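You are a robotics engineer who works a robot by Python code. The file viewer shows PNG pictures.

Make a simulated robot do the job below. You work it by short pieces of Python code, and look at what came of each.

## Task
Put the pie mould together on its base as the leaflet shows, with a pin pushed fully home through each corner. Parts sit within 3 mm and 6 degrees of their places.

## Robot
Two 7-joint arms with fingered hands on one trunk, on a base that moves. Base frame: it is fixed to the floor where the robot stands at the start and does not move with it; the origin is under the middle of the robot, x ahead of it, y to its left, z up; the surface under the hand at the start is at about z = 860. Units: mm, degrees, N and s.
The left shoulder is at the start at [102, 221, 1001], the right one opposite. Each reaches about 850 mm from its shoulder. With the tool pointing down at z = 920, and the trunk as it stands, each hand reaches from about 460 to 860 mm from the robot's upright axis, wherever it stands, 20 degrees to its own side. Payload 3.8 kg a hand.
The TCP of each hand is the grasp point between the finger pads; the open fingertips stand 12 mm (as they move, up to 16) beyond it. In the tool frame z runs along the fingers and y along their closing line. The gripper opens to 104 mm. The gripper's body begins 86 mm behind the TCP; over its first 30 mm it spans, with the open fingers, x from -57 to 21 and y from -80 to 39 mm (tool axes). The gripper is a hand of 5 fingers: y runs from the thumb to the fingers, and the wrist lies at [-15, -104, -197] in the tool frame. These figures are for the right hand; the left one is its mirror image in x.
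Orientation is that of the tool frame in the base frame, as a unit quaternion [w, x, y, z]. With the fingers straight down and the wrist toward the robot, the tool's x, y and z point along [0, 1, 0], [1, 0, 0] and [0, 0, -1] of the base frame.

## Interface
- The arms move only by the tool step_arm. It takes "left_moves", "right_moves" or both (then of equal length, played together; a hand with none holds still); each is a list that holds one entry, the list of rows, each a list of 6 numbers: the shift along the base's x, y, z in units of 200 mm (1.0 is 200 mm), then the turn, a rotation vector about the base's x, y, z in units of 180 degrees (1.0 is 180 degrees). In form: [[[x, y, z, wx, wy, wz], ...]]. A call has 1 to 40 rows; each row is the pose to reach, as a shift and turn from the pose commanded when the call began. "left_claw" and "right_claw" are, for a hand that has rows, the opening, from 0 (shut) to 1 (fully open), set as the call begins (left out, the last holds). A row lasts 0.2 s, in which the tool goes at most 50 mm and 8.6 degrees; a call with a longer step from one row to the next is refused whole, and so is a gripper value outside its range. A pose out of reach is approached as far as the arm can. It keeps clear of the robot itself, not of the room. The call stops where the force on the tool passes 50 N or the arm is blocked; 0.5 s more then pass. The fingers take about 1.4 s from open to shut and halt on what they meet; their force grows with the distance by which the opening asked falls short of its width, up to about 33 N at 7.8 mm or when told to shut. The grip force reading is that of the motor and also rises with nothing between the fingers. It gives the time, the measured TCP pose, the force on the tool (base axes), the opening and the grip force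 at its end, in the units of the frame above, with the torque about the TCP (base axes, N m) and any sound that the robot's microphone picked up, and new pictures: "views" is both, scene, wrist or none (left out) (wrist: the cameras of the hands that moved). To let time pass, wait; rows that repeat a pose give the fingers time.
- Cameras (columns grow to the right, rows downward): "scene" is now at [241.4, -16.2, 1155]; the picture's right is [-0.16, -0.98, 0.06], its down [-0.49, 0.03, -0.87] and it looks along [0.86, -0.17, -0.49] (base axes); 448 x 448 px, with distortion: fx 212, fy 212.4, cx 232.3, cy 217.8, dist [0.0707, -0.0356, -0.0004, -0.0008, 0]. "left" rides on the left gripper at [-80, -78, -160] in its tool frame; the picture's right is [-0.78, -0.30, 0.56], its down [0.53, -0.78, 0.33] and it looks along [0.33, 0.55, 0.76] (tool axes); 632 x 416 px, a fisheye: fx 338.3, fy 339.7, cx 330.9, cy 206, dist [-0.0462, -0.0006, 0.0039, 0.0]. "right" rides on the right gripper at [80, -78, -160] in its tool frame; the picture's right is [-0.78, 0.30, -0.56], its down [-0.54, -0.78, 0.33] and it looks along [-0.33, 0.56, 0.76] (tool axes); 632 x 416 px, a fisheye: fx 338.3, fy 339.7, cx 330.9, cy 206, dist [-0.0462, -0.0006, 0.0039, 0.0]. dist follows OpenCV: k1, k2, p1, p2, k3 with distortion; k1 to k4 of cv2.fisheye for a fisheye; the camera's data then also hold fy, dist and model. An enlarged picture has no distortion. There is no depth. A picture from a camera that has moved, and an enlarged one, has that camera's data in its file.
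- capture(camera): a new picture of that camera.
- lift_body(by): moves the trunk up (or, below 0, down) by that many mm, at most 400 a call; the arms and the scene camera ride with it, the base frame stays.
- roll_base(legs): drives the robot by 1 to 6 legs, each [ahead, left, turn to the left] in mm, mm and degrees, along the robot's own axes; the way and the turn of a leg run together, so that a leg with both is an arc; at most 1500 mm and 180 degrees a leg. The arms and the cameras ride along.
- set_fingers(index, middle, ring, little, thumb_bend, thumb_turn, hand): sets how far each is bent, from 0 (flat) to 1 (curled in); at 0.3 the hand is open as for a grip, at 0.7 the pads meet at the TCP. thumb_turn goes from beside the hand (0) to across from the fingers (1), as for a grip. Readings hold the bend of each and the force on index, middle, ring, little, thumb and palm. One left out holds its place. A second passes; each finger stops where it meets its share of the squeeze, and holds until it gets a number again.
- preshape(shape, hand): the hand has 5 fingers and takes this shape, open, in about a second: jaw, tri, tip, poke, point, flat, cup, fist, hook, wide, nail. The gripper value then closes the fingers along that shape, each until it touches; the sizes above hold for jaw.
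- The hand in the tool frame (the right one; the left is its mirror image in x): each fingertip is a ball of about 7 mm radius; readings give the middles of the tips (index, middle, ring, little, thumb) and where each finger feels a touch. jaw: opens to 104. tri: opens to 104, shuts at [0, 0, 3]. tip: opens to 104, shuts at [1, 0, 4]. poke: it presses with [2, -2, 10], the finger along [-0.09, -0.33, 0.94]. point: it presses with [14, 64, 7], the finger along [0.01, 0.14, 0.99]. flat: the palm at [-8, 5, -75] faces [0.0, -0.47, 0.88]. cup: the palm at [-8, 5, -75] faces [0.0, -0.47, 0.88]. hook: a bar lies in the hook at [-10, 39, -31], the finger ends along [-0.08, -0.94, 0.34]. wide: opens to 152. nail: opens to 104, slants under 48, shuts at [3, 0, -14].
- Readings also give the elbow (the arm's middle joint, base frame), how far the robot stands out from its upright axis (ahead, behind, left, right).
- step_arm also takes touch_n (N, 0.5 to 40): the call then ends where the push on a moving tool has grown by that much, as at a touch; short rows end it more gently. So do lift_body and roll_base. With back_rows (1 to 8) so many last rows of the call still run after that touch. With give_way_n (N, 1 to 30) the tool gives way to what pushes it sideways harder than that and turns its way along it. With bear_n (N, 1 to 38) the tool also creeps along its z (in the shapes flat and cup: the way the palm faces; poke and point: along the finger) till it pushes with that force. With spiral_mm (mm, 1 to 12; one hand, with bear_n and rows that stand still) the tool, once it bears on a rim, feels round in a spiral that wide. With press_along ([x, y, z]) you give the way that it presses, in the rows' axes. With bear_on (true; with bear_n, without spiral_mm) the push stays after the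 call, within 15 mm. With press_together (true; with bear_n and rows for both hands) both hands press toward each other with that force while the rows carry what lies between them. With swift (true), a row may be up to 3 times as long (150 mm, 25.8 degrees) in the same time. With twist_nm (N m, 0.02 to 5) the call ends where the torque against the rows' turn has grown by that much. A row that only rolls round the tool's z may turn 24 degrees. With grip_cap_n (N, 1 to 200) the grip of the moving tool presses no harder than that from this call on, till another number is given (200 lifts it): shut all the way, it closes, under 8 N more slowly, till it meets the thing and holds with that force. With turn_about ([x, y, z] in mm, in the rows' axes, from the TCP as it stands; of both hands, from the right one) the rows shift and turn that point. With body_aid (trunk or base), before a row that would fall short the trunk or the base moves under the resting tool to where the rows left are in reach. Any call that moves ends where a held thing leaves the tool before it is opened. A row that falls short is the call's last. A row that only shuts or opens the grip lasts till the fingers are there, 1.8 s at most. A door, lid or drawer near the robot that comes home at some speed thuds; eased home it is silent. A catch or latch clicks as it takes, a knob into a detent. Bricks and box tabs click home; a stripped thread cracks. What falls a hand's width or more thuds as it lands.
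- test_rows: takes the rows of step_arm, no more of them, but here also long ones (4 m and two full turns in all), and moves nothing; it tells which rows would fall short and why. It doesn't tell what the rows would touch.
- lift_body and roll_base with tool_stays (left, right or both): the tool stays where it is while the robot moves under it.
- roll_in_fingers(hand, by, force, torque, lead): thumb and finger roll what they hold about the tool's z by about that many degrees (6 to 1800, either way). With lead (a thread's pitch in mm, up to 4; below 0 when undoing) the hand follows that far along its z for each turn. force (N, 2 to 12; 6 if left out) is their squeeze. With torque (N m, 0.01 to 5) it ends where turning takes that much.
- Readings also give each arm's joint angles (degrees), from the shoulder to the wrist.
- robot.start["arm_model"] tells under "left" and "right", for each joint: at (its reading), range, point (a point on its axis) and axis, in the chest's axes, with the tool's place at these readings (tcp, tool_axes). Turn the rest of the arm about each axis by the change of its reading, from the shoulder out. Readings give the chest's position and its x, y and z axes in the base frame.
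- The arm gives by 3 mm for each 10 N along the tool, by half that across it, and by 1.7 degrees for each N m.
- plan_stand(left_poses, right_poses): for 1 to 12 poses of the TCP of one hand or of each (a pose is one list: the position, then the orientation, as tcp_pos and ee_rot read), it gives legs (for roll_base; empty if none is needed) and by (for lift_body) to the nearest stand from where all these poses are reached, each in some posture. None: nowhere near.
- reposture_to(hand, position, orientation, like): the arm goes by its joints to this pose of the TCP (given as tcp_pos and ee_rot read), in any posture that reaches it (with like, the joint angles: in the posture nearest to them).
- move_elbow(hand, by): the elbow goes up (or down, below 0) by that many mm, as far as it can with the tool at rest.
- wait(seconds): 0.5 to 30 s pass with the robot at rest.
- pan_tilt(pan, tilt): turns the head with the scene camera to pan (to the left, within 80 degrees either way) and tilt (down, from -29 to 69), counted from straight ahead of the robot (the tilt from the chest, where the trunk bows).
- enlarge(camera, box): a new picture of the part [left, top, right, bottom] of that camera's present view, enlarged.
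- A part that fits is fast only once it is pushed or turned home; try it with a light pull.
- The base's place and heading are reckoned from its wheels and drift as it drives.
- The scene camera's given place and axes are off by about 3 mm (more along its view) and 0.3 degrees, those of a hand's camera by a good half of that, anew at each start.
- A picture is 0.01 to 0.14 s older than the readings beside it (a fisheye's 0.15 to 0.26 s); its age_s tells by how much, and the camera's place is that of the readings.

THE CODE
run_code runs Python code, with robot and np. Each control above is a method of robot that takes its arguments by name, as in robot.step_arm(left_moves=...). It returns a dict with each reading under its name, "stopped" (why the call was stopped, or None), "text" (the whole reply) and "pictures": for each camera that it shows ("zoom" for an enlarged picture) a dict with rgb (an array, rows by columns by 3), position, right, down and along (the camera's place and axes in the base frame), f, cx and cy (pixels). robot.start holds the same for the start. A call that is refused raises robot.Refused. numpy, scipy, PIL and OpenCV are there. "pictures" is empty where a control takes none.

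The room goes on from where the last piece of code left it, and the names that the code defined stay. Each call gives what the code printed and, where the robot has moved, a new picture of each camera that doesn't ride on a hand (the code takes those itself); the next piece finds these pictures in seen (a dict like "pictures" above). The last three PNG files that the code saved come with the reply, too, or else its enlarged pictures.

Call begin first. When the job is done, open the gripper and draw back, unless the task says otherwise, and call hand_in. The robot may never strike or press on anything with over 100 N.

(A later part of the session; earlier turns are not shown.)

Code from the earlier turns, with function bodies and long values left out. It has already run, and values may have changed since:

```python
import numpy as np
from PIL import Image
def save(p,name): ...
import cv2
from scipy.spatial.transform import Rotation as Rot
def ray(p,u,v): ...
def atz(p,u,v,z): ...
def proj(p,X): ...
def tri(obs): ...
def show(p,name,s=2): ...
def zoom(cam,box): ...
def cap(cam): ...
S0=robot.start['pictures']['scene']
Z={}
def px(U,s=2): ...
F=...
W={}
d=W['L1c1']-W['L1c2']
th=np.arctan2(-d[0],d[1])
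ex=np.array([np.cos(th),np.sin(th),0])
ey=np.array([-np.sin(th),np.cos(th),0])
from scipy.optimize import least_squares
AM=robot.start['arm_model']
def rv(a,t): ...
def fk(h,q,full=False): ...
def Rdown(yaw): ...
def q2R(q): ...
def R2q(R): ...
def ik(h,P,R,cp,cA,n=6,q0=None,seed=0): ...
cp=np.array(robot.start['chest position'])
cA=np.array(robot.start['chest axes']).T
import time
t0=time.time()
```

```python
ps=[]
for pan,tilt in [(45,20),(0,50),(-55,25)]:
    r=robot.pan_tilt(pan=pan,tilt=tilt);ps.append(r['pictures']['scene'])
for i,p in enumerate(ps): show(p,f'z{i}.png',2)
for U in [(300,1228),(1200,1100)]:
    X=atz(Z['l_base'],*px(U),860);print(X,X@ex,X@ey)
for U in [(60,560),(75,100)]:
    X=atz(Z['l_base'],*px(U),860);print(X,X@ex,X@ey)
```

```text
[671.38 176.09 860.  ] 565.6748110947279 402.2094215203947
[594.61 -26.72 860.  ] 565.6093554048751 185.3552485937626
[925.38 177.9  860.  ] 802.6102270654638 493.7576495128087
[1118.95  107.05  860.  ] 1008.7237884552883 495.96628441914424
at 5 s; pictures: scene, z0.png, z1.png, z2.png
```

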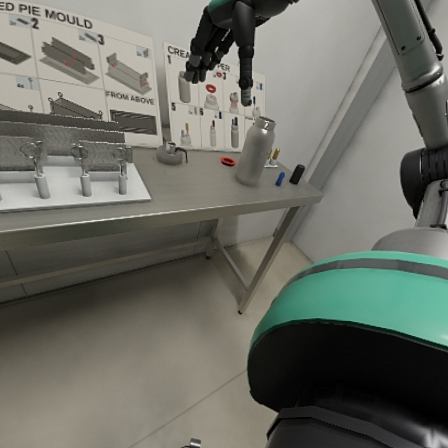

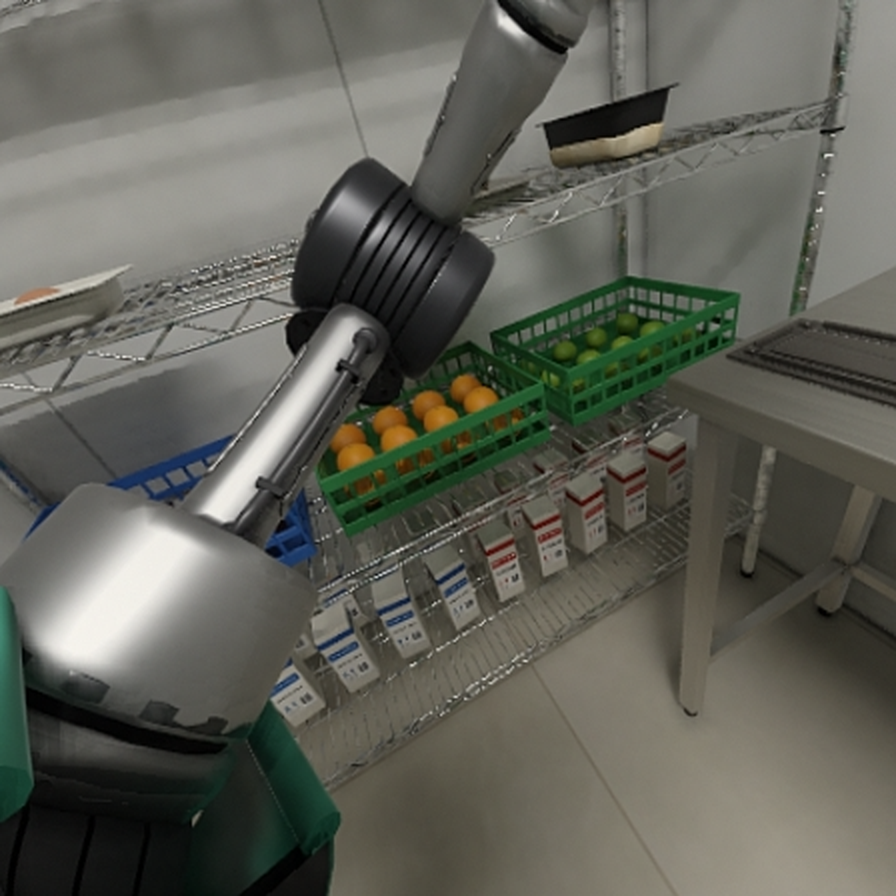

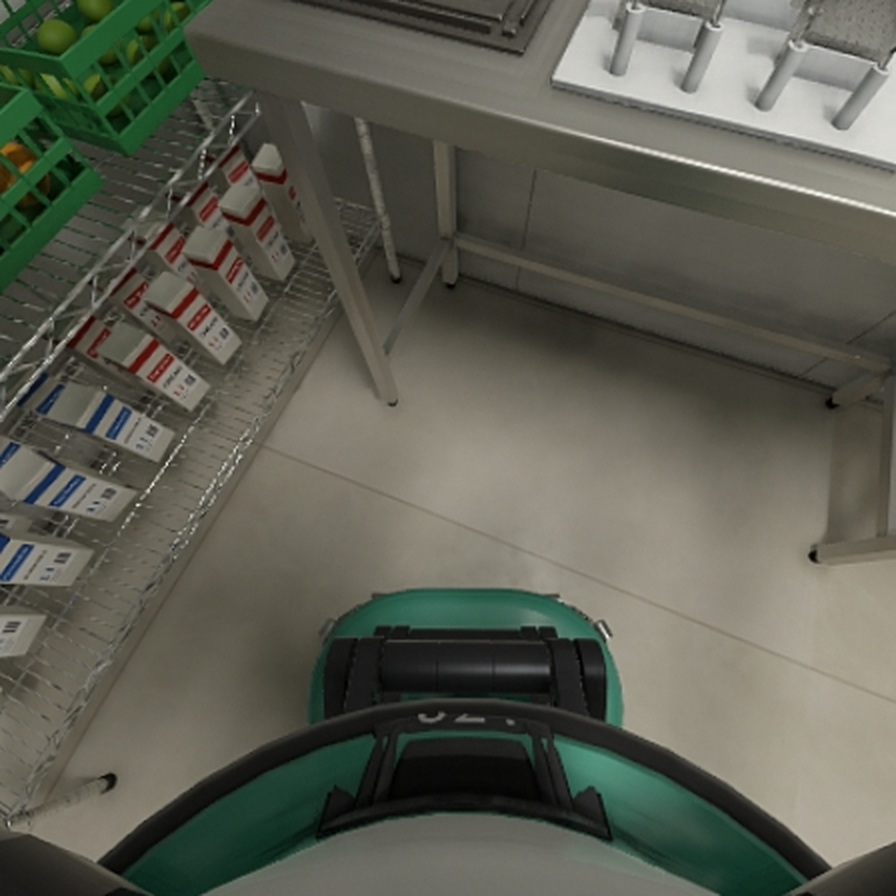

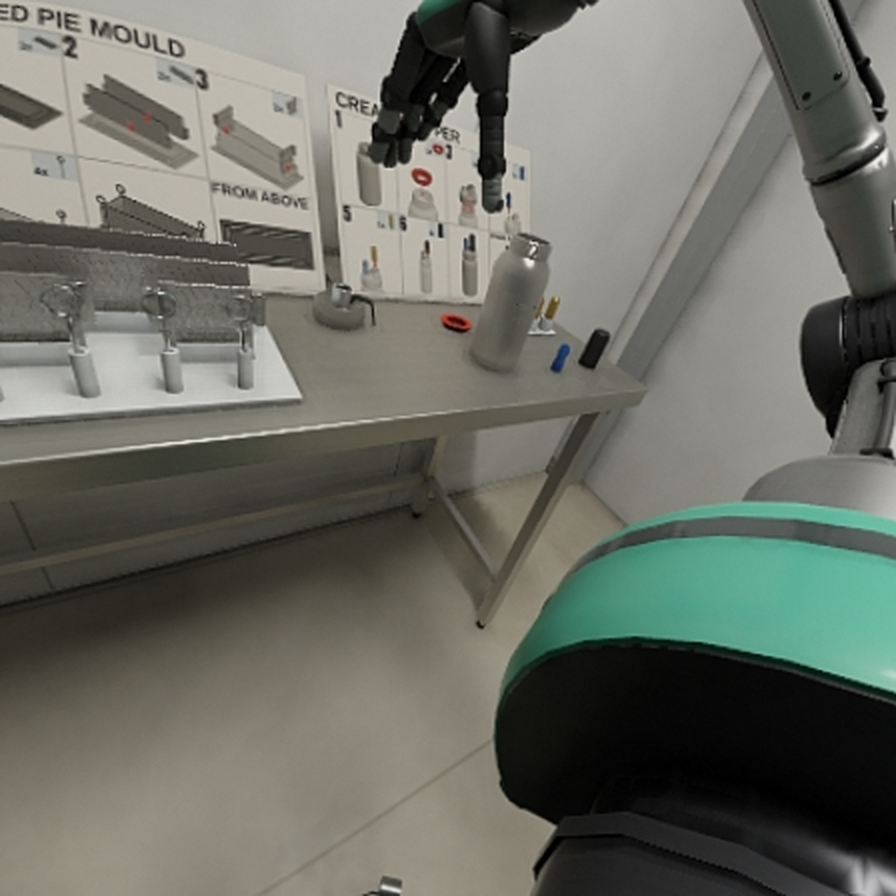

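```python
def T(X): X=np.array(X,float);return np.array([X@ex,X@ey,X[2]])
for U in [(110,780),(397,278),(392,403),(815,556),(380,592),(310,660)]:
    print(U,T(atz(ps[1],*px(U),0)))
print('bottle',T(atz(ps[2],*px((497,365)),860)), 'head',T(atz(ps[2],*px((338,320)),860)))
print('leaflet',T(atz(S0,235,199,860)),T(atz(S0,371,215,860)))
robot.pan_tilt(pan=0,tilt=25)
r=robot.lift_body(by=200);print(r['text'])
```

```text
(110, 780) [-381.26  641.12    0.  ]
(397, 278) [1022.38  620.85    0.  ]
(392, 403) [612.55 455.81   0.  ]
(815, 556) [ 601.37 -687.32    0.  ]
(380, 592) [141.96 273.58   0.  ]
(310, 660) [-42.2 360.7   0. ]
bottle [ 658.91 -444.15  860.  ] head [ 807.49 -238.4   860.  ]
leaflet [882.13 173.69 860.  ] [ 894.97 -251.89  860.  ]
time_s: 9.5
left_tcp_pos: [557.3, 47.4, 1316.9]
left_ee_rot: [-0.001, 0.707, 0.707, -0.002]
left_force: [-0.2, -0.4, 0.5]
left_moment: [0.03, 0.03, -0.02]
left_gripper_width: 103.6
left_finger_force: 0.1
left_shape: jaw
left_bend: [0.3, 0.3, 0.3, 0.3, 0.3, 0.97]
left_finger forces: [0.0, 0.1, 0.0, 0.1, 0.0, 0.0]
left_fingertips: [[-6.3, 58.0, 3.2], [10.4, 58.7, 4.3], [27.6, 59.8, 0.7], [43.6, 56.5, -18.9], [-0.2, -58.9, 2.0]]
left_joint angles: [100.3, 9.1, -43.5, 71.8, 45.0, -112.8, 40.3]
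left_elbow: [318.4, 247.0, 1278.5]
right_tcp_pos: [453.5, -390.1, 1302.5]
right_ee_rot: [0.001, 0.706, 0.708, 0.001]
right_force: [-0.3, -0.7, 0.0]
right_moment: [0.0, 0.01, 0.01]
right_gripper_width: 103.7
right_finger_force: 0.0
right_shape: jaw
right_bend: [0.3, 0.3, 0.3, 0.3, 0.3, 0.97]
right_finger forces: [0.0, 0.1, 0.0, 0.0, 0.0, 0.0]
right_fingertips: [[6.0, 58.2, 3.6], [-11.1, 58.5, 3.3], [-28.0, 58.1, -0.3], [-43.5, 56.4, -18.9], [0.2, -58.2, 1.9]]
right_joint angles: [4.6, 116.7, 26.4, 96.2, 110.4, -75.6, 17.7]
right_elbow: [54.4, -474.5, 1366.1]
trunk travel left (down, up): [-300.0, 156.0]
robot x, y, heading: [-1.5, 0.8, 0.3]
stands out: [634.0, 317.0, 324.0, 549.0]
chest position: [-10.6, 0.1, 1228.1]
chest axes: [[0.9977, 0.0, -0.0676], [0.0, 1.0, 0.0002], [0.0676, -0.0002, 0.9977]]
head pan, tilt: [-0.1, 25.0]
at 10 s; pictures: scene
```

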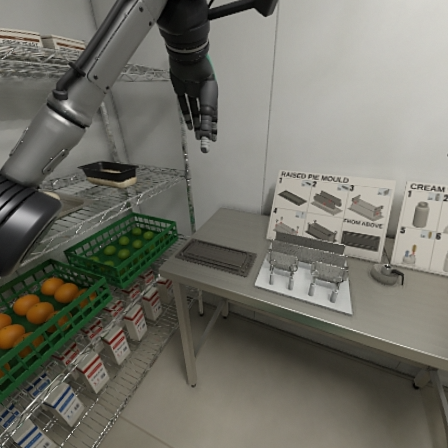

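```python
def fkJ(h,q):
    m=AM[h];R=np.eye(3);t=np.zeros(3);pts=[];axs=[]
    for i in range(7):
        p=m['_p'][i];pts.append(R@p+t);axs.append(R@m['_a'][i])
        th_=np.radians(q[i]-m['at'][i]);K=m['_K'][i];Ri=np.eye(3)+np.sin(th_)*K+(1-np.cos(th_))*m['_K2'][i]
        t=R@(p-Ri@p)+t;R=R@Ri
    P=R@np.array(m['tcp'])+t;A=R@np.array(m['tool_axes']).T
    pts=np.array(pts);axs=np.array(axs)
    J=np.vstack([np.cross(axs,P-pts).T,300*axs.T])*np.pi/180
    return P,A,J,pts
for h in AM:
    m=AM[h];m['_p']=np.array(m['point'],float);a=np.array(m['axis'],float);a/=np.linalg.norm(a,axis=1)[:,None];m['_a']=a
    m['_K']=[np.array([[0,-x[2],x[1]],[x[2],0,-x[0]],[-x[1],x[0],0]]) for x in a];m['_K2']=[K@K for K in m['_K']]
def ik1(h,Pc,Rc,q,it=60,center=0.15):
    rg=np.array(AM[h]['range']);lo=rg[:,0]+1;hi=rg[:,1]-1;mid=rg.mean(1);hw=(rg[:,1]-rg[:,0])/2
    q=np.clip(np.array(q,float),lo,hi)
    for k in range(it):
        P,A,J,pts=fkJ(h,q);e=np.r_[Pc-P,300*cv2.Rodrigues(Rc@A.T)[0].ravel()]
        Ji=J.T@np.linalg.inv(J@J.T+0.05*np.eye(6));dq=Ji@e
        if k<it-8:
            g=-np.sign(q-mid)*(np.abs(q-mid)/hw)**6*20*center/0.15*0.5;dq+=(np.eye(7)-Ji@J)@g
        s=np.abs(dq).max();dq*=min(1,20/max(s,1e-9));q=np.clip(q+dq,lo,hi)
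    P,A,J,pts=fkJ(h,q);e=np.r_[Pc-P,300*cv2.Rodrigues(Rc@A.T)[0].ravel()]
    return np.linalg.norm(e),q,pts,min((q-rg[:,0]).min(),(rg[:,1]-q).min())
def ikb(h,P,R,cp,cA,q0): 
    e,q,pts,mg=ik1(h,cA.T@(np.array(P,float)-cp),cA.T@R,q0);return e,q,pts@cA.T+cp,mg
cp2=np.array(r['chest position']);cA2=np.array(r['chest axes']).T
ql=r['left_joint angles'];qr=r['right_joint angles']
for (ru,rv_) in [(200,120),(240,120),(240,170)]:
  for nm,c,A_ in [('up200',cp2,cA2),('up300',cp2+[-18,0,100],np.eye(3))]:
    print(ru,rv_,nm);q=ql
    for u,v,z,y in [(826,14,930,0),(761,14,1040,0),(700,200,1040,-45),(700,300,1040,-90),(700,337,1040,-135),(747,337,1040,-180),(747,337,930,-180)]:
        e,q,pts,mg=ikb('left',(u-ru,v-rv_,z),Rdown(y),c,A_,q);print('  ',(u,v,z,y),round(e,1),q.round(),'mg',round(mg),'elb',(pts[3]+[ru,rv_,0]).round())
```

```text
200 120 up200
   (826, 14, 930, 0) 0.0 [ 76.  -8. -76.  47.  35. -68.  59.] mg 15 elb [ 502.  274. 1143.]
   (761, 14, 1040, 0) 0.0 [ 91.   3. -84.  75.  50. -83.  72.] mg 26 elb [ 522.  328. 1212.]
   (700, 200, 1040, -45) 0.0 [ 83.  49. -76. 108.  77. -62.  14.] mg 36 elb [ 439.  544. 1194.]
   (700, 300, 1040, -90) 0.0 [ 78.  52. -66.  87. 110. -80. -57.] mg 35 elb [ 427.  553. 1181.]
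   (700, 337, 1040, -135) 0.0 [  93.   40.  -87.   63.  124. -104. -106.] mg 11 elb [ 472.  505. 1225.]
   (747, 337, 1040, -180) 77.7 [  98.    5. -110.   13.  115. -114. -171.] mg 1 elb [ 522.  337. 1235.]
   (747, 337, 930, -180) 30.0 [  85.    1.  -97.    5.  100. -114. -171.] mg 1 elb [ 518.  317. 1179.]
200 120 up300
   (826, 14, 930, 0) 55.2 [ 67. -22. -77.   8.  35. -44.  51.] mg 1 elb [ 453.  205. 1234.]
   (761, 14, 1040, 0) 1117.4 [ 169.  -22.    3.    3.  115. -114. -171.] mg 1 elb [ 234.  233. 1600.]
   (700, 200, 1040, -45) 1207.8 [ 169.  -22.  -25.    3.   87. -114. -171.] mg 1 elb [ 235.  221. 1595.]
   (700, 300, 1040, -90) 1163.9 [ 169.  -22.  -26.    3.   86. -114. -171.] mg 1 elb [ 236.  220. 1594.]
   (700, 337, 1040, -135) 1058.6 [ 169.  -22.  -32.    3.   81. -109. -171.] mg 1 elb [ 237.  217. 1593.]
   (747, 337, 1040, -180) 986.3 [ 169.  -22.  -40.    3.   77. -109. -171.] mg 1 elb [ 239.  214. 1591.]
   (747, 337, 930, -180) 1081.6 [ 169.  -22.  -42.    3.   78. -107. -171.] mg 1 elb [ 240.  214. 1591.]
240 120 up200
   (826, 14, 930, 0) 0.0 [ 73.  -1. -77.  63.  32. -75.  65.] mg 22 elb [ 543.  306. 1127.]
   (761, 14, 1040, 0) 0.0 [ 93.   6. -87.  85.  53. -85.  79.] mg 29 elb [ 562.  344. 1223.]
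   (700, 200, 1040, -45) 0.0 [ 86.  54. -79. 118.  76. -61.  20.] mg 26 elb [ 462.  561. 1203.]
   (700, 300, 1040, -90) 0.0 [ 77.  59. -67.  98. 112. -77. -54.] mg 38 elb [ 439.  577. 1185.]
   (700, 337, 1040, -135) 0.0 [  92.   48.  -85.   78.  124. -101. -100.] mg 14 elb [ 486.  539. 1221.]
   (747, 337, 1040, -180) 13.6 [ 105.   24. -112.   52.  126. -114. -152.] mg 1 elb [ 544.  435. 1269.]
   (747, 337, 930, -180) 0.0 [  89.   23. -102.   48.  112. -111. -154.] mg 4 elb [ 548.  429. 1197.]
240 120 up300
   (826, 14, 930, 0) 0.0 [ 61. -10. -77.  42.  25. -60.  63.] mg 13 elb [ 502.  264. 1198.]
   (761, 14, 1040, 0) 0.0 [ 70.   4. -82.  78.  34. -81.  74.] mg 27 elb [ 529.  332. 1234.]
   (700, 200, 1040, -45) 0.0 [ 65.  51. -77. 111.  63. -54.  17.] mg 33 elb [ 442.  549. 1247.]
   (700, 300, 1040, -90) 0.0 [ 61.  54. -66.  91. 105. -71. -62.] mg 44 elb [ 426.  562. 1244.]
   (700, 337, 1040, -135) 0.0 [  75.   43.  -82.   69.  116.  -97. -108.] mg 18 elb [ 479.  518. 1273.]
   (747, 337, 1040, -180) 0.0 [  85.   17. -101.   36.  109. -114. -160.] mg 1 elb [ 537.  399. 1297.]
   (747, 337, 930, -180) 31.7 [  72.   -0.  -92.    3.   93. -108. -171.] mg 1 elb [ 528.  312. 1236.]
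240 170 up200
   (826, 14, 930, 0) 0.0 [ 76. -12. -80.  49.  35. -72.  67.] mg 11 elb [ 536.  301. 1146.]
   (761, 14, 1040, 0) 0.0 [ 94.  -4. -88.  74.  54. -84.  79.] mg 19 elb [ 558.  343. 1228.]
   (700, 200, 1040, -45) 0.0 [ 87.  46. -81. 115.  71. -62.  27.] mg 29 elb [ 494.  579. 1204.]
   (700, 300, 1040, -90) 0.0 [ 78.  53. -68. 100. 109. -75. -47.] mg 40 elb [ 462.  608. 1182.]
   (700, 337, 1040, -135) 0.0 [ 90.  43. -82.  79. 123. -99. -95.] mg 16 elb [ 502.  569. 1214.]
   (747, 337, 1040, -180) 11.7 [ 104.   18. -109.   50.  127. -114. -147.] mg 1 elb [ 552.  457. 1264.]
   (747, 337, 930, -180) 0.0 [  89.   17. -100.   46.  113. -110. -150.] mg 5 elb [ 555.  449. 1194.]
240 170 up300
   (826, 14, 930, 0) 80.9 [ 65. -22. -80.  15.  31. -51.  60.] mg 1 elb [ 489.  255. 1224.]
   (761, 14, 1040, 0) 0.0 [ 73.  -6. -85.  66.  36. -79.  75.] mg 17 elb [ 527.  331. 1248.]
   (700, 200, 1040, -45) 0.0 [ 68.  43. -80. 109.  59. -56.  24.] mg 35 elb [ 470.  568. 1245.]
   (700, 300, 1040, -90) 0.0 [ 63.  49. -69.  92. 102. -68. -56.] mg 47 elb [ 445.  593. 1241.]
   (700, 337, 1040, -135) 0.0 [  75.   38.  -80.   70.  115.  -95. -103.] mg 20 elb [ 492.  548. 1267.]
   (747, 337, 1040, -180) 0.0 [  84.   11.  -99.   33.  110. -114. -156.] mg 1 elb [ 541.  417. 1294.]
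   (747, 337, 930, -180) 14.9 [  72.   -5.  -90.    3.   93. -108. -171.] mg 1 elb [ 525.  338. 1238.]
at 10 s; pictures: none, as the robot has not moved
```

```python
seqs=[[(826,14,930,0),(761,14,1040,0),(700,150,1040,45),(700,250,1040,90),(700,300,1040,135),(747,337,1040,180),(747,337,930,180),(700,200,1040,180),(696,86,1040,180),(696,86,930,180),(700,300,1040,135),(705,460,1040,90),(705,460,930,90)],
[(663,337,930,0),(634,-75,948,0),(658,464,1040,0),(752,464,1040,30),(752,464,960,30)]]
for (ru,rv_,hd) in [(240,130,21),(240,160,30),(280,160,30),(240,200,35)]:
    print(ru,rv_,hd);Rz=rv([0,0,1],np.radians(hd))
    for s in seqs:
        q=np.array(ql)*[1,1,-1,1,-1,1,-1];q=np.array([76,20,60,70,-35,-68,-59.])
        out=[]
        for u,v,z,y in s:
            P=Rz.T@np.array([u-ru,v-rv_,z]);e,q,pts,mg=ikb('right',P,Rdown(y-hd),cp2,cA2,q);out.append((round(e),round(mg),round(q[3])))
        print('  ',out)
print(q)
```

```text
240 130 21
   [(0, 24, 113), (7, 1, 130), (0, 14, 130), (0, 39, 105), (0, 28, 73), (31, 1, 3), (36, 1, 3), (256, 1, 3), (373, 1, 3), (306, 1, 3), (376, 1, 3), (426, 1, 3), (966, 1, 3)]
   [(0, 10, 98), (105, 1, 143), (0, 10, 65), (0, 21, 60), (0, 20, 59)]
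240 160 30
   [(0, 23, 121), (5, 1, 138), (0, 5, 139), (0, 27, 117), (0, 29, 90), (0, 5, 40), (0, 11, 34), (0, 12, 88), (0, 9, 101), (0, 18, 98), (0, 34, 90), (0, 48, 82), (0, 47, 79)]
   [(0, 11, 112), (136, 1, 143), (24, 1, 85), (0, 24, 81), (0, 35, 80)]
280 160 30
   [(0, 15, 129), (21, 1, 143), (34, 1, 143), (0, 19, 125), (0, 7, 99), (133, 1, 64), (185, 1, 65), (0, 10, 98), (0, 24, 111), (0, 14, 108), (0, 7, 99), (93, 1, 92), (157, 1, 92)]
   [(0, 10, 116), (277, 1, 143), (31, 1, 89), (0, 18, 88), (0, 30, 87)]
240 200 35
   [(0, 19, 123), (10, 1, 140), (11, 1, 143), (0, 20, 124), (0, 28, 101), (0, 9, 63), (0, 15, 60), (0, 12, 98), (0, 5, 107), (0, 18, 105), (0, 35, 101), (0, 48, 96), (0, 51, 93)]
   [(0, 12, 124), (96, 1, 143), (8, 1, 100), (0, 13, 96), (0, 25, 95)]
[ 47.69  17.92 -41.79  95.11  15.68 -90.34  45.25]
at 10 s; pictures: none, as the robot has not moved
```

```python
for q in [[-10,14,0,25,0,0,0],[-20,14,0,50,0,0,0],[-30,14,0,80,0,0,0],[-30,14,0,80,0,-40,0]]:
    P,A,J,pts=fkJ('left',np.array(q,float));print(q,cA2@P+cp2,'elb',cA2@pts[3]+cp2,'wr',cA2@pts[5]+cp2,'z',cA2@A[:,2],'cam',cA2@(P+A@[-80,-78,-160])+cp2)
```

```text
[-10, 14, 0, 25, 0, 0, 0] [ 34.95 404.34 404.62] elb [-10.27 291.97 943.48] wr [ 26.29 366.91 624.92] z [-0.43  0.24 -0.87] cam [ 28.66 284.92 558.84]
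[-20, 14, 0, 50, 0, 0, 0] [128.08 374.79 441.44] elb [-58.67 291.97 954.57] wr [ 62.08 348.46 653.48] z [-0.18  0.24 -0.96] cam [ 72.11 263.68 591.79]
[-30, 14, 0, 80, 0, 0, 0] [246.63 316.   548.2 ] elb [-104.42  291.97  973.9 ] wr [112.99 312.81 727.47] z [ 0.17  0.18 -0.97] cam [132.36 222.92 676.1 ]
[-30, 14, 0, 80, 0, -40, 0] [102.68 344.65 506.36] elb [-104.42  291.97  973.9 ] wr [112.99 312.81 727.47] z [-0.5   0.24 -0.83] cam [104.41 229.35 663.79]
at 10 s; pictures: none, as the robot has not moved
```

```python
q=[-30,8,0,70,0,0,0]
P,A,J,pts=fkJ('left',np.array(q,float));Pp=cA2@P+cp2;Ap=cA2@A;print(Pp)
try:
    r=robot.reposture_to(hand='left',position=[float(x) for x in Pp],orientation=R2q(Ap),like=q);print(r['text'])
except robot.Refused as e: print('refused',e)
```

```text
[163.55 281.8  488.34]
time_s: 14.2
left_tcp_pos: [163.9, 281.7, 487.6]
left_ee_rot: [-0.047, 0.732, 0.678, 0.038]
left_force: [-0.1, 1.2, 0.2]
left_moment: [0.01, 0.04, -0.01]
left_gripper_width: 103.6
left_finger_force: 0.1
left_shape: jaw
left_bend: [0.3, 0.3, 0.3, 0.3, 0.3, 0.97]
left_finger forces: [0.0, 0.0, 0.1, 0.0, 0.1, 0.0]
left_fingertips: [[-6.3, 58.0, 3.2], [10.4, 58.7, 4.3], [27.6, 59.8, 0.7], [43.6, 56.5, -18.9], [-0.2, -58.9, 2.0]]
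left_joint angles: [-30.0, 7.9, 0.2, 69.7, -4.6, 0.2, 4.3]
left_elbow: [-106.9, 259.1, 967.6]
right_tcp_pos: [451.9, -388.2, 1303.1]
right_ee_rot: [0.002, 0.706, 0.708, 0.0]
right_force: [-1.2, 0.2, 1.3]
right_moment: [-0.02, 0.03, -0.03]
right_gripper_width: 103.7
right_finger_force: 0.0
right_shape: jaw
right_bend: [0.3, 0.3, 0.3, 0.3, 0.3, 0.97]
right_finger forces: [0.0, 0.1, 0.0, 0.0, 0.0, 0.1]
right_fingertips: [[6.0, 58.2, 3.6], [-11.1, 58.5, 3.3], [-28.0, 58.1, -0.3], [-43.5, 56.4, -18.9], [0.2, -58.2, 1.9]]
right_joint angles: [4.6, 116.7, 26.4, 96.3, 110.4, -75.5, 17.7]
right_elbow: [52.4, -476.2, 1368.9]
trunk travel left (down, up): [-300.0, 156.0]
robot x, y, heading: [-1.5, 0.8, 0.3]
stands out: [528.0, 317.0, 332.0, 549.0]
chest position: [-10.9, -0.4, 1229.3]
chest axes: [[0.9978, 0.0, -0.066], [0.0, 1.0, 0.0], [0.066, 0.0, 0.9978]]
head pan, tilt: [-0.1, 25.0]
at 14 s; pictures: scene
```

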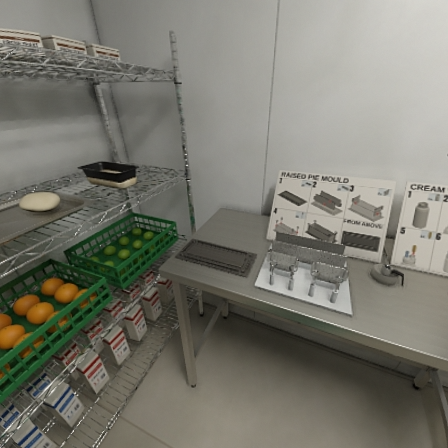

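```python
def pose(r,h='right'): return np.array(r[h+'_tcp_pos'],float),q2R(r[h+'_ee_rot'])
LAST=r
def drive_to(u,v,hd,**kw):
    global LAST
    x0,y0,h0=LAST['robot x, y, heading'];G=u*ex+v*ey;H=hd+np.degrees(th)
    d=rv([0,0,1],-np.radians(h0))@np.array([G[0]-x0,G[1]-y0,0])
    legs=[]
    if np.hypot(d[0],d[1])>3: legs.append([float(d[0]),float(d[1]),0.])
    if abs(H-h0)>0.5: legs.append([0.,0.,float(H-h0)])
    LAST=robot.roll_base(legs=legs,**kw);x,y,h=LAST['robot x, y, heading']
    print('stand',T([x,y,0])[:2],h-np.degrees(th),LAST['stopped']);return LAST
r=drive_to(228,150,30)
r=robot.pan_tilt(pan=-15,tilt=48);LAST=r;print(r['text'])
```

```text
stand [233.01 148.85] 29.617529583397285 None
time_s: 18.7
left_tcp_pos: [387.7, 360.2, 487.7]
left_ee_rot: [-0.05, 0.677, 0.733, 0.033]
left_force: [-0.2, 0.5, -0.2]
left_moment: [-0.04, 0.0, -0.04]
left_gripper_width: 103.6
left_finger_force: 0.0
left_shape: jaw
left_bend: [0.3, 0.3, 0.3, 0.3, 0.3, 0.97]
left_finger forces: [0.0, 0.0, 0.1, 0.0, 0.0, 0.0]
left_fingertips: [[-6.3, 58.0, 3.2], [10.4, 58.7, 4.3], [27.6, 59.8, 0.7], [43.6, 56.5, -18.9], [-0.2, -58.9, 2.0]]
left_joint angles: [-30.0, 7.8, 0.2, 69.8, -4.6, 0.2, 4.2]
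left_elbow: [126.2, 299.5, 967.0]
right_tcp_pos: [777.2, -259.6, 1303.9]
right_ee_rot: [0.001, 0.649, 0.761, 0.0]
right_force: [0.5, -0.7, -0.7]
right_moment: [-0.02, 0.03, -0.01]
right_gripper_width: 103.5
right_finger_force: 0.0
right_shape: jaw
right_bend: [0.3, 0.3, 0.3, 0.3, 0.3, 0.97]
right_finger forces: [0.0, 0.1, 0.0, 0.0, 0.0, 0.1]
right_fingertips: [[6.0, 58.2, 3.6], [-11.1, 58.5, 3.3], [-28.0, 58.1, -0.3], [-43.5, 56.4, -18.9], [0.2, -58.2, 1.9]]
right_joint angles: [4.6, 116.7, 26.4, 96.3, 110.4, -75.6, 17.7]
right_elbow: [396.1, -408.2, 1369.9]
trunk travel left (down, up): [-300.0, 156.0]
robot x, y, heading: [270.7, 56.8, 8.9]
stands out: [527.0, 375.0, 332.0, 549.0]
chest position: [259.4, 54.2, 1228.4]
chest axes: [[0.9859, 0.1538, -0.0659], [-0.1541, 0.9881, 0.0001], [0.0651, 0.0101, 0.9978]]
head pan, tilt: [-15.0, 48.1]
at 19 s; pictures: scene
```

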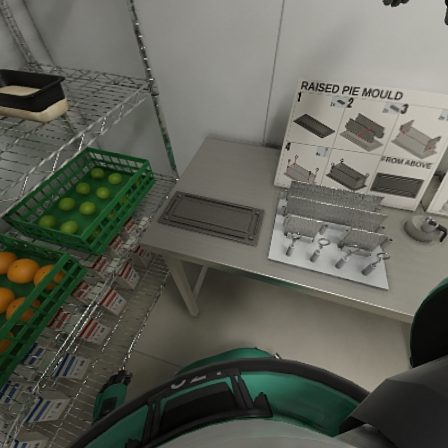

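```python
Rt=np.stack([ex,ey,[0,0,1.]],1)   # table -> base
def tpose(r=None,h='right'):
    r=LAST if r is None else r;P,R=pose(r,h);return Rt.T@P,Rt.T@R
def yawof(R): return np.degrees(np.arctan2(R[1,1],R[0,1]))
def status(r=None,h='right'):
    r=LAST if r is None else r;P,R=tpose(r,h)
    print('P',P,'yaw %.2f'%yawof(R),'zax',R[:,2]*57.3,'F',Rt.T@np.array(r[h+'_force']),'M',Rt.T@np.array(r[h+'_moment']),'w',r[h+'_gripper_width'],'gf',r[h+'_finger_force'],'stop',r['stopped'])
    print('   q',r[h+'_joint angles'],'elb',T(r[h+'_elbow']),'ff',r[h+'_finger forces'])
def mkrows(ways,h='right',step=30,astep=6):
    P0,R0=tpose(None,h);rows=[];Pa,Ra=P0,R0
    for P,R in ways:
        P=np.array(P,float);w=Rot.from_matrix(R@Ra.T).as_rotvec()
        n=max(1,int(np.ceil(max(np.linalg.norm(P-Pa)/step,np.degrees(np.linalg.norm(w))/astep))))
        for i in range(1,n+1):
            Pi=Pa+(P-Pa)*i/n;Ri=Rot.from_rotvec(w*i/n).as_matrix()@Ra
            rows.append([float(x) for x in np.r_[Rt@(Pi-P0)/200,Rt@Rot.from_matrix(Ri@R0.T).as_rotvec()/np.pi]])
        Pa,Ra=P,R
    return rows
def W_(w):
    return (w[:3],Rdown(w[3])) if len(w)==4 else w
def go(*ways,h='right',step=30,astep=6,test=False,quiet=False,hold=0,**kw):
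    global LAST
    rows=mkrows([W_(w) for w in ways],h,step,astep);rows+= [rows[-1]]*hold
    if test:
        t=robot.test_rows(**{h+'_moves':[rows]});print(t['text']);return t
    assert len(rows)<=40,len(rows)
    LAST=robot.step_arm(**{h+'_moves':[rows]},**kw)
    if not quiet or LAST['stopped']: status(LAST,h)
    return LAST
def rel(du=0,dv=0,dz=0,dyaw=0,h='right',n=1,hold=0,quiet=False,w=None,**kw):
    global LAST
    w=np.array([0,0,dyaw],float) if w is None else np.array(w,float)
    rows=[[float(x) for x in np.r_[Rt@np.array([du,dv,dz],float)*i/n/200,Rt@w*i/n/180]] for i in range(1,n+1)];rows+=[rows[-1]]*hold
    LAST=robot.step_arm(**{h+'_moves':[rows]},**kw)
    if not quiet or LAST['stopped']: status(LAST,h)
    return LAST
def PB(X): return (Rt@np.array(X,float).T).T
def zoomat(cam,X,half,p=None):
    p=cap(cam) if p is None else p
    u,v=proj(p,PB(X))[0];H,Wd=p['rgb'].shape[:2]
    u=min(max(u,half),Wd-half);v=min(max(v,half),H-half)
    return zoom(cam,[u-half,v-half,u+half,v+half])
status()
go((700,100,1150,15),(690,230,1050,15),test=True)
```

```text
P [ 818.78   32.13 1303.9 ] yaw 29.80 zax [  0.11  -0.04 -57.3 ] F [ 0.72 -0.48 -0.7 ] M [-0.03  0.02 -0.01] w 103.5 gf 0.0 stop None
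   q [4.6, 116.7, 26.4, 96.3, 110.4, -75.6, 17.7] elb [ 514.89 -241.68 1369.9 ] ff [0.0, 0.1, 0.0, 0.0, 0.0, 0.1]
every row is in reach
right fingertips at the last pose, as now bent (base frame): [[784.0, -28.0, 1048.0], [784.0, -45.0, 1047.0], [782.0, -62.0, 1051.0], [778.0, -76.0, 1070.0], [667.0, -22.0, 1049.0]]
at 19 s; pictures: scene
```

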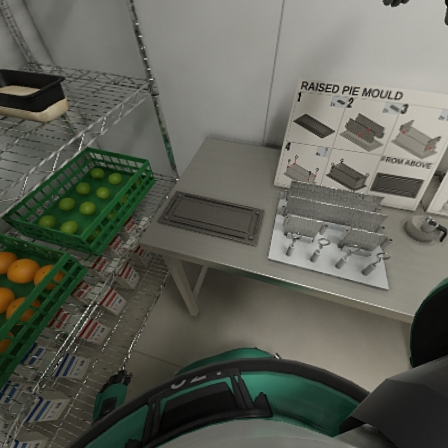

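```python
go((720,120,1180,25),(700,260,1030,25))
p=cap('right');show(p,'z0.png',2)
```

```text
P [ 697.68  261.85 1029.4 ] yaw 24.77 zax [  0.17  -0.19 -57.3 ] F [-0.47 -1.03 -0.6 ] M [ 0.04  0.01 -0.03] w 103.5 gf 0.1 stop None
   q [-43.9, 138.3, 45.6, 126.1, 66.5, -58.4, 93.9] elb [ 617.02  -95.6  1367.1 ] ff [0.0, 0.0, 0.0, 0.1, 0.0, 0.1]
at 22 s; pictures: scene, z0.png
```

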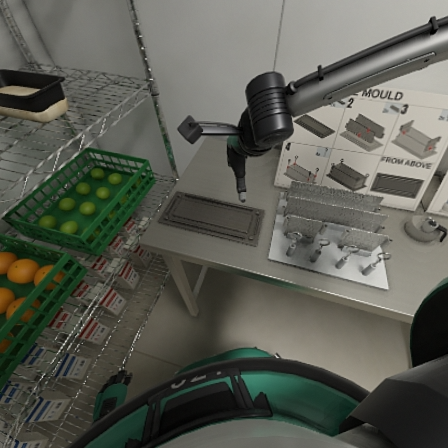

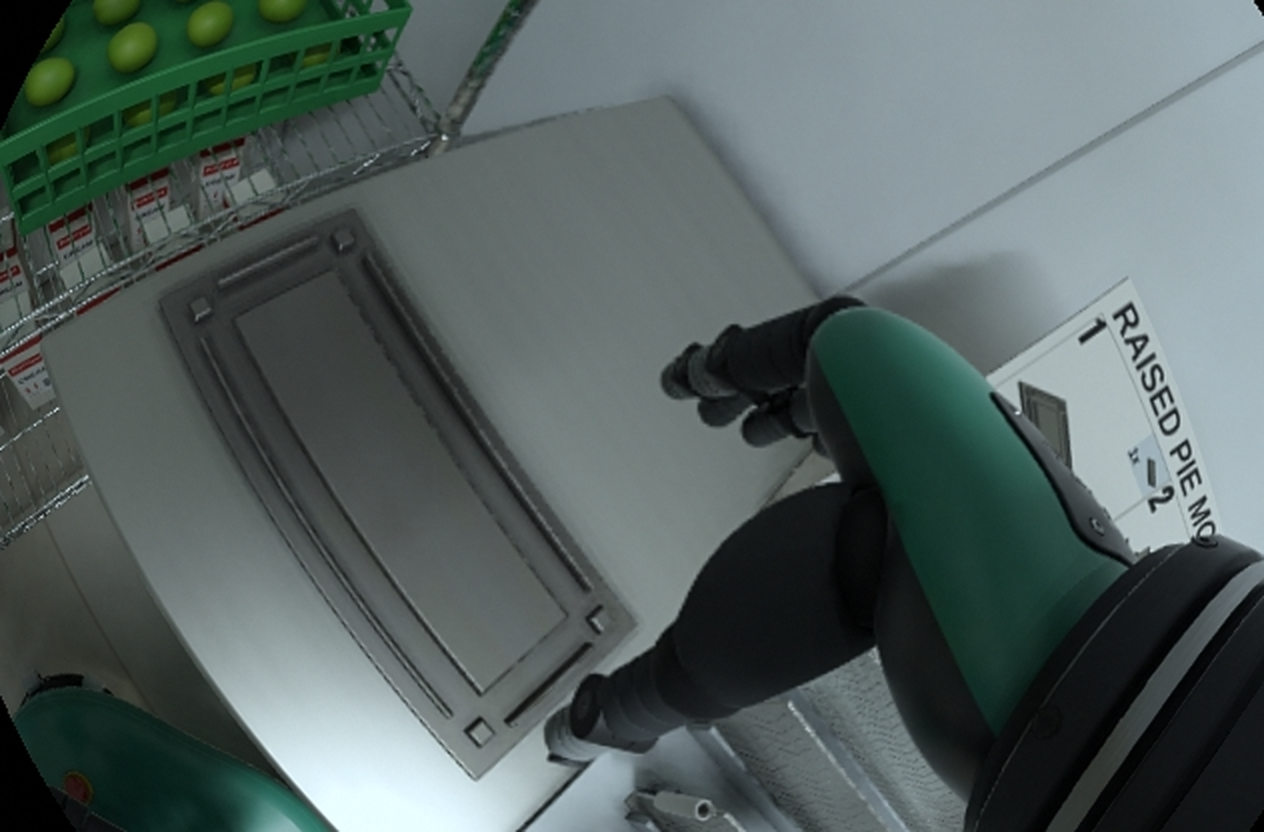

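```python
from PIL import ImageDraw
def plane_img(p,O,a,b,ar,br,res=0.1,gain=None,grid=10,labels=True):
    # image of plane O + s*a + t*b ; columns s from ar[0] to ar[1], rows t from br[0] to br[1] (table frame)
    na=int(abs(ar[1]-ar[0])/res);nb=int(abs(br[1]-br[0])/res)
    s=ar[0]+np.sign(ar[1]-ar[0])*res*np.arange(na);t=br[0]+np.sign(br[1]-br[0])*res*np.arange(nb)
    S,Tt=np.meshgrid(s,t);X=np.array(O,float)+S[...,None]*np.array(a,float)+Tt[...,None]*np.array(b,float)
    uv=proj(p,PB(X.reshape(-1,3))).reshape(nb,na,2).astype(np.float32)
    im=cv2.remap(p['rgb'],uv[...,0],uv[...,1],cv2.INTER_CUBIC)
    if gain is None:
        m=im.max(2)>0
        if m.any():
            lo,hi=np.percentile(im[m],[0.5,99]);im=np.clip((im.astype(float)-lo)/(hi-lo+1e-6),0,1)**0.8*255
    im=Image.fromarray(im.astype(np.uint8));d=ImageDraw.Draw(im)
    if grid:
        gs=[g for g in np.arange(np.ceil(min(ar)/grid)*grid,max(ar),grid)];gt=[g for g in np.arange(np.ceil(min(br)/grid)*grid,max(br),grid)]
        for g in gs:
            x=abs(g-ar[0])/res;d.text((x+2,2),'%d'%g,fill=(255,255,0));d.line([x,0,x,10],fill=(255,255,0))
            for k in gt: y=abs(k-br[0])/res;d.line([x-2,y,x+2,y],fill=(255,0,0));d.line([x,y-2,x,y+2],fill=(255,0,0))
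        for k in gt: y=abs(k-br[0])/res;d.text((2,y+2),'%d'%k,fill=(255,255,0));d.line([0,y,10,y],fill=(255,255,0))
    return im
def ortho(p,z,ur,vr,res=0.1,**kw): return plane_img(p,[0,0,z],[0,1,0],[1,0,0],(max(vr),min(vr)),(max(ur),min(ur)),res,**kw)
V={}
V['a_r']=zoomat('right',(705,215,866),75,p);V['a_l']=zoomat('right',(705,462,866),65,p)
show(V['a_r'],'z0.png');show(V['a_l'],'z1.png')
```

```text
at 22 s; pictures: z0.png, z1.png
```

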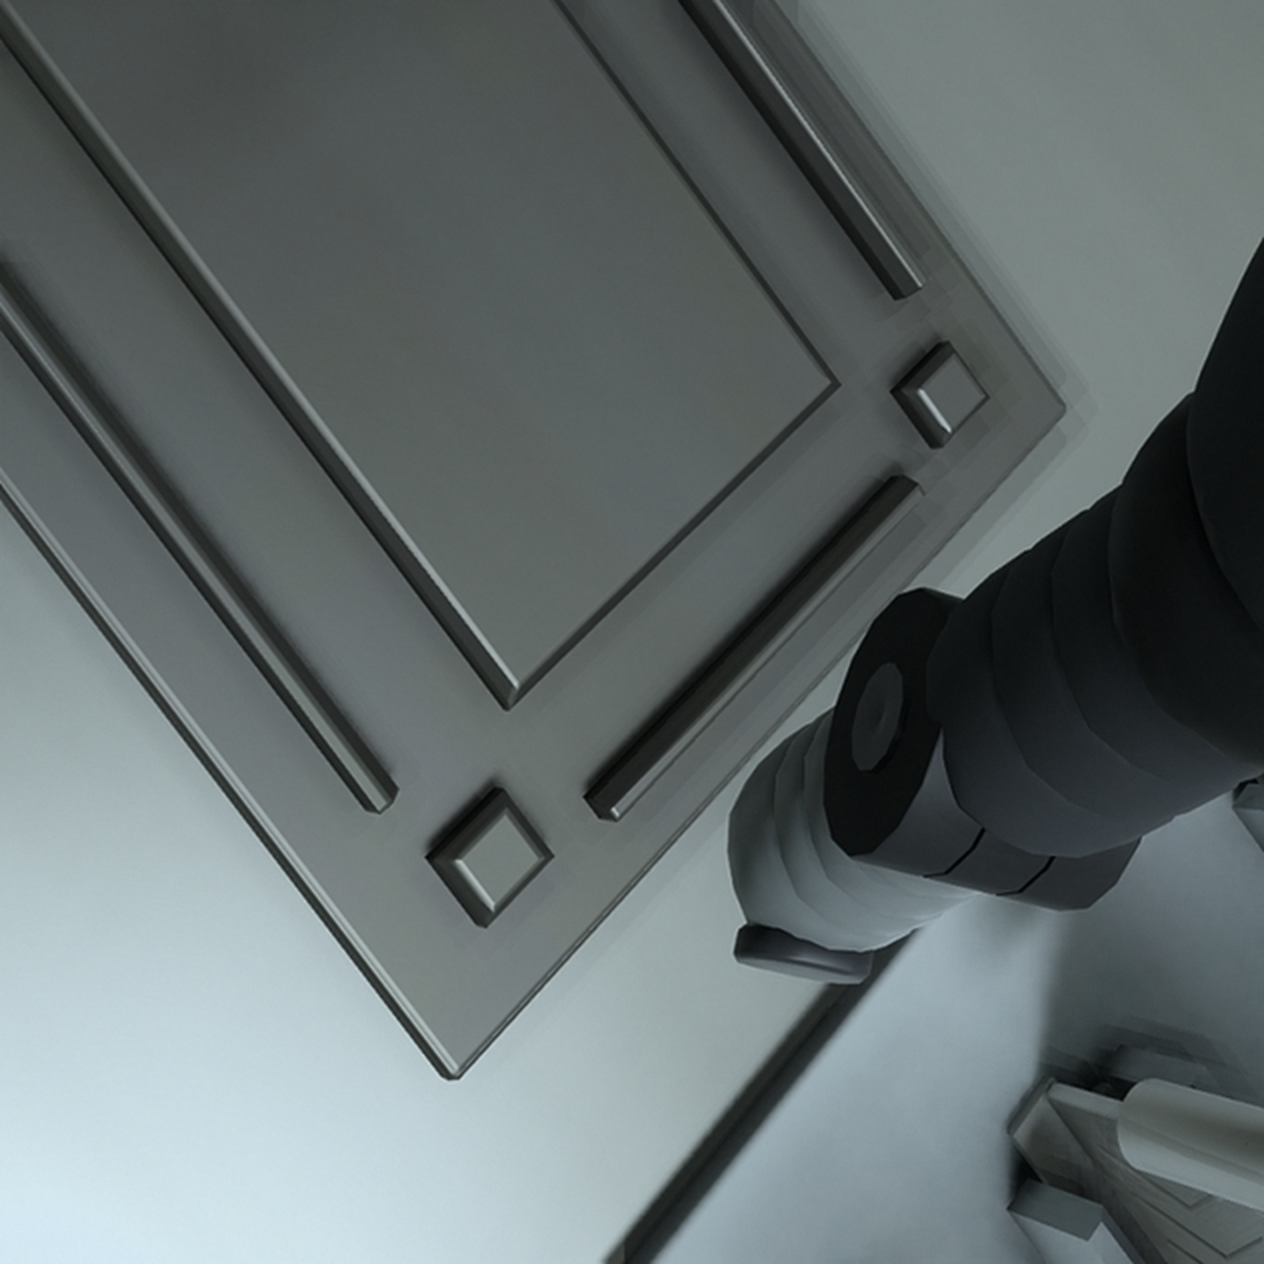

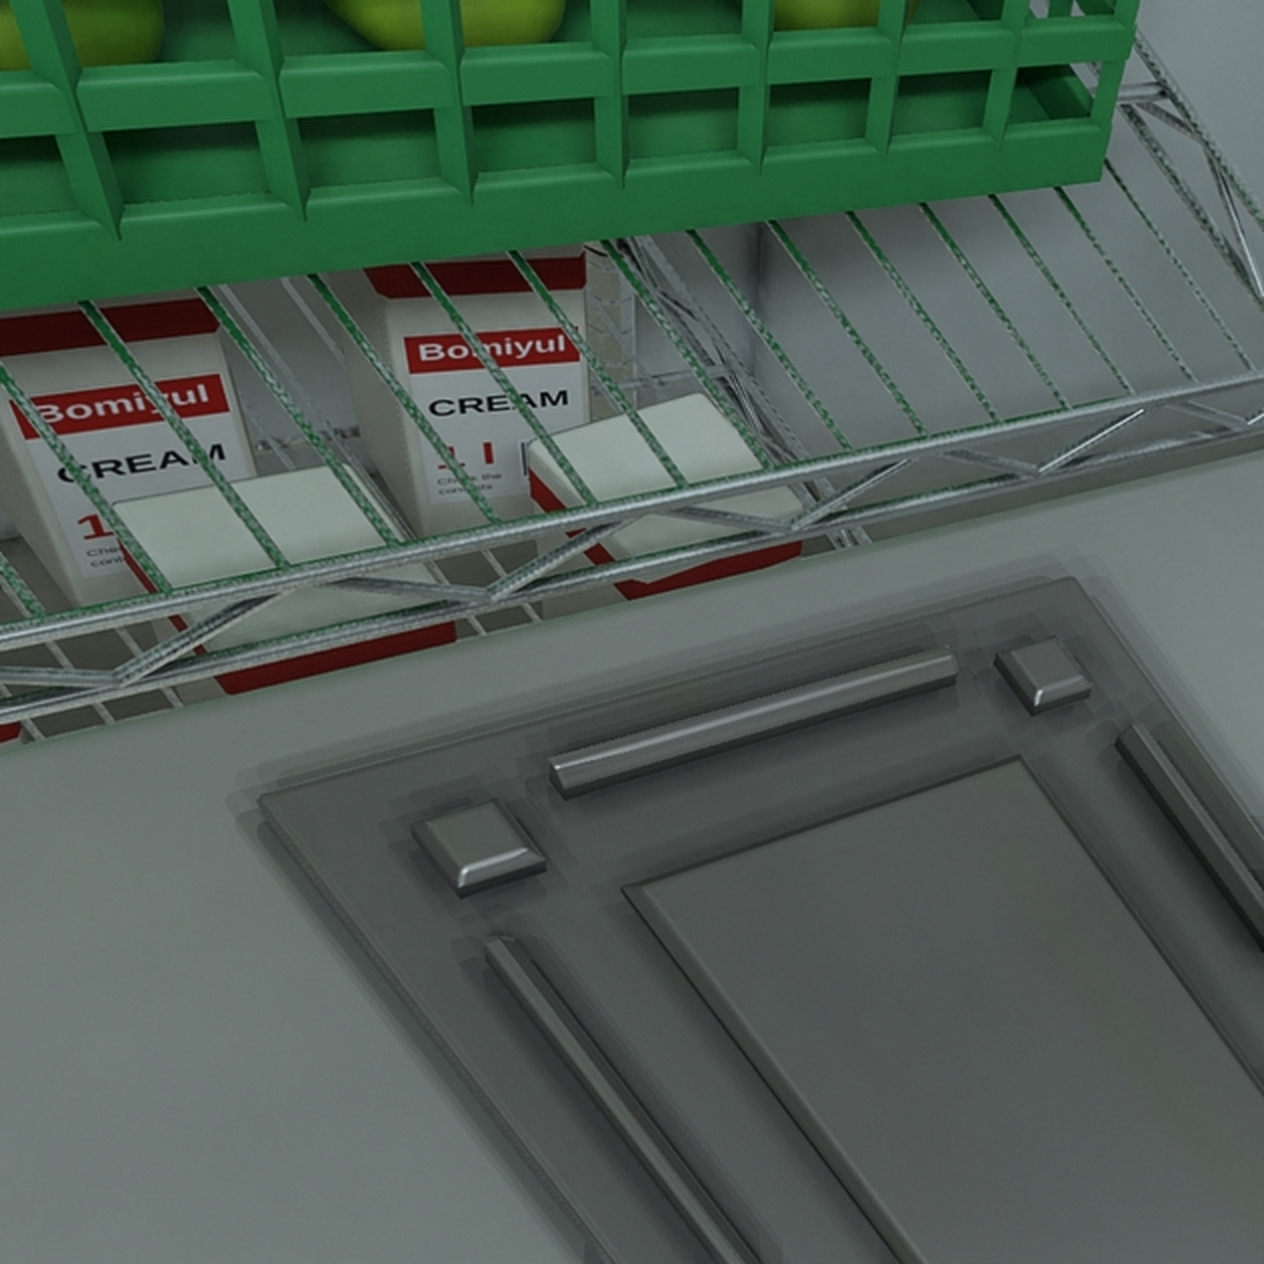

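```python
go((760,320,1030,90),(720,337,1030,135),(720,337,1030,170),(745,337,1030,180),(745,337,930,180),test=True)
```

```text
right hand would fall short: row 18, 19, 20, 21, 22, 23, 24, 25, 26, 27, 28, 29, 30, 31 (row 18: joint 1, 2 at its end (1 is at the shoulder); short by 3.0 mm and 3.0 degrees; another posture of the arm reaches the last pose; with body_aid the robot looks for a place from which the rows are in reach)
right fingertips at the last pose, as now bent (base frame): [[760.0, 65.0, 928.0], [766.0, 81.0, 927.0], [771.0, 97.0, 931.0], [779.0, 111.0, 950.0], [872.0, 30.0, 929.0]]
at 22 s; pictures: scene
```

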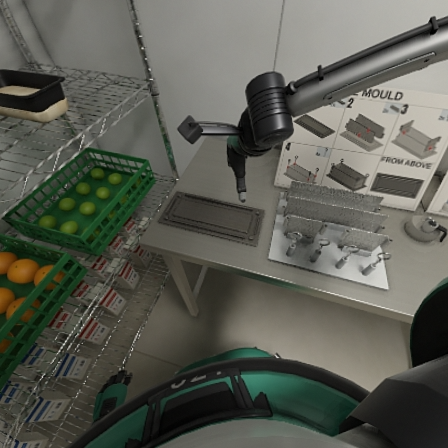

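```python
def chest(r=None):
    r=LAST if r is None else r;return Rt.T@np.array(r['chest position']),Rt.T@np.array(r['chest axes']).T
c,A_=chest();q=np.array([76,40,-70,110,60,-60,40.])
for w in [(700,260,1030,25),(760,320,1030,90),(720,337,1030,135),(720,337,1030,170),(745,337,1030,180),(745,337,930,180)]:
    e,q,pts,mg=ikb('right',w[:3],Rdown(w[3]),c,A_,q);print(w,round(e,1),q.round(),round(mg),pts[3].round())
q=np.array([76,40,-70,110,60,-60,40.])
for w in [(761,14,1030,0),(761,14,930,0),(826,14,930,0),(826,14,1030,0)]:
    e,q,pts,mg=ikb('right',w[:3],Rdown(w[3]),c,A_,q);print(w,round(e,1),q.round(),round(mg),pts[3].round())
```

```text
(700, 260, 1030, 25) 0.0 [ 87.  54. -82. 126.  52. -85.  76.] 18 [ 645. -125. 1206.]
(760, 320, 1030, 90) 0.0 [ 81.  46. -74.  92.  93. -62. -19.] 52 [ 653.  -88. 1187.]
(720, 337, 1030, 135) 0.0 [ 81.  32. -69.  74. 109. -84. -66.] 31 [ 657.  -17. 1179.]
(720, 337, 1030, 170) 0.0 [  91.   18.  -83.   52.  120. -103. -102.] 12 [ 648.   57. 1214.]
(745, 337, 1030, 180) 0.0 [  93.    7.  -87.   30.  118. -112. -121.] 3 [ 626.  111. 1224.]
(745, 337, 930, 180) 0.0 [  83.   -1.  -82.   15.  106. -108. -132.] 7 [ 601.  142. 1178.]
(761, 14, 1030, 0) 0.0 [ 64. 100. -62. 136.  57. -73.  74.] 8 [ 501. -290. 1250.]
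(761, 14, 930, 0) 0.0 [ 52.  95. -70. 132.  39. -63.  84.] 12 [ 519. -281. 1233.]
(826, 14, 930, 0) 0.0 [ 52.  88. -65. 119.  44. -62.  75.] 25 [ 543. -265. 1211.]
(826, 14, 1030, 0) 0.0 [ 59.  91. -56. 122.  57. -72.  66.] 22 [ 534. -271. 1230.]
at 22 s; pictures: none, as the robot has not moved
```

```python
def chest_at(u,v,hd):
    Rz=rv([0,0,1],np.radians(hd));return Rz@cp2+[u,v,0],Rz@cA2
for st in [(255,160,31),(265,150,31),(260,160,34)]:
    c,A_=chest_at(*st);q=np.array([76,40,-70,110,60,-60,40.]);print(st)
    for w in [(826,14,930,0),(826,14,1040,0),(761,14,930,0),(761,14,1040,0),(760,200,1040,45),(760,320,1030,90),(720,337,1030,135),(745,337,1030,180),(745,337,930,180)]:
        e,q,pts,mg=ikb('right',w[:3],Rdown(w[3]),c,A_,q);print('  ',w,round(e,1),q.round(),round(mg),pts[3].round())
```

```text
(255, 160, 31)
   (826, 14, 930, 0) 0.0 [ 54.  95. -70. 124.  43. -59.  79.] 20 [ 551. -262. 1233.]
   (826, 14, 1040, 0) 0.0 [ 60. 100. -56. 128.  61. -70.  67.] 16 [ 534. -271. 1253.]
   (761, 14, 930, 0) 0.0 [ 48. 103. -69. 138.  37. -60.  89.] 6 [ 528. -273. 1260.]
   (761, 14, 1040, 0) 0.0 [ 55. 111. -53. 141.  62. -67.  76.] 3 [ 494. -283. 1290.]
   (760, 200, 1040, 45) 0.0 [ 57.  73. -48. 127.  64. -71.  38.] 17 [ 617. -198. 1177.]
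   (760, 320, 1030, 90) 0.0 [ 68.  48. -57. 100.  85. -69. -15.] 44 [ 668.  -86. 1148.]
   (720, 337, 1030, 135) 0.0 [ 77.  38. -66.  84. 108. -84. -61.] 31 [ 681.  -25. 1166.]
   (745, 337, 1030, 180) 0.0 [  93.   19.  -88.   51.  122. -107. -112.] 8 [ 673.   74. 1223.]
   (745, 337, 930, 180) 0.0 [  83.   17.  -86.   47.  114. -101. -118.] 14 [ 665.   83. 1171.]
(265, 150, 31)
   (826, 14, 930, 0) 0.0 [ 54.  95. -70. 126.  42. -61.  81.] 18 [ 563. -271. 1230.]
   (826, 14, 1040, 0) 0.0 [ 60.  99. -56. 130.  60. -72.  70.] 14 [ 546. -279. 1251.]
   (761, 14, 930, 0) 0.0 [ 47. 102. -68. 139.  36. -63.  91.] 5 [ 542. -281. 1256.]
   (761, 14, 1040, 0) 1.5 [ 55. 109. -52. 143.  61. -69.  78.] 1 [ 509. -291. 1287.]
   (760, 200, 1040, 45) 0.0 [ 58.  71. -49. 128.  62. -73.  40.] 16 [ 632. -201. 1173.]
   (760, 320, 1030, 90) 0.0 [ 69.  47. -58. 101.  83. -69. -13.] 43 [ 679.  -89. 1148.]
   (720, 337, 1030, 135) 0.0 [ 77.  36. -66.  84. 107. -83. -59.] 32 [ 691.  -29. 1165.]
   (745, 337, 1030, 180) 0.0 [  93.   18.  -87.   52.  122. -106. -110.] 9 [ 682.   69. 1222.]
   (745, 337, 930, 180) 0.0 [  82.   16.  -86.   47.  114. -101. -116.] 14 [ 673.   77. 1170.]
(260, 160, 34)
   (826, 14, 930, 0) 0.0 [ 53. 101. -72. 127.  43. -57.  82.] 17 [ 557. -258. 1252.]
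   (826, 14, 1040, 0) 0.0 [ 59. 107. -57. 131.  62. -66.  69.] 13 [ 532. -268. 1275.]
   (761, 14, 930, 0) 0.0 [ 48. 109. -72. 140.  36. -58.  92.] 4 [ 534. -266. 1279.]
   (761, 14, 1040, 0) 10.9 [ 59. 117. -58. 143.  62. -65.  76.] 1 [ 490. -278. 1302.]
   (760, 200, 1040, 45) 0.0 [ 57.  80. -49. 131.  65. -68.  40.] 13 [ 624. -203. 1197.]
   (760, 320, 1030, 90) 0.0 [ 66.  54. -56. 104.  85. -68. -13.] 40 [ 679.  -90. 1152.]
   (720, 337, 1030, 135) 0.0 [ 75.  43. -64.  88. 107. -83. -58.] 32 [ 693.  -30. 1164.]
   (745, 337, 1030, 180) 0.0 [  93.   26.  -88.   59.  123. -105. -108.] 10 [ 693.   63. 1222.]
   (745, 337, 930, 180) 0.0 [  82.   24.  -86.   55.  115.  -99. -114.] 16 [ 685.   70. 1171.]
at 22 s; pictures: none, as the robot has not moved
```

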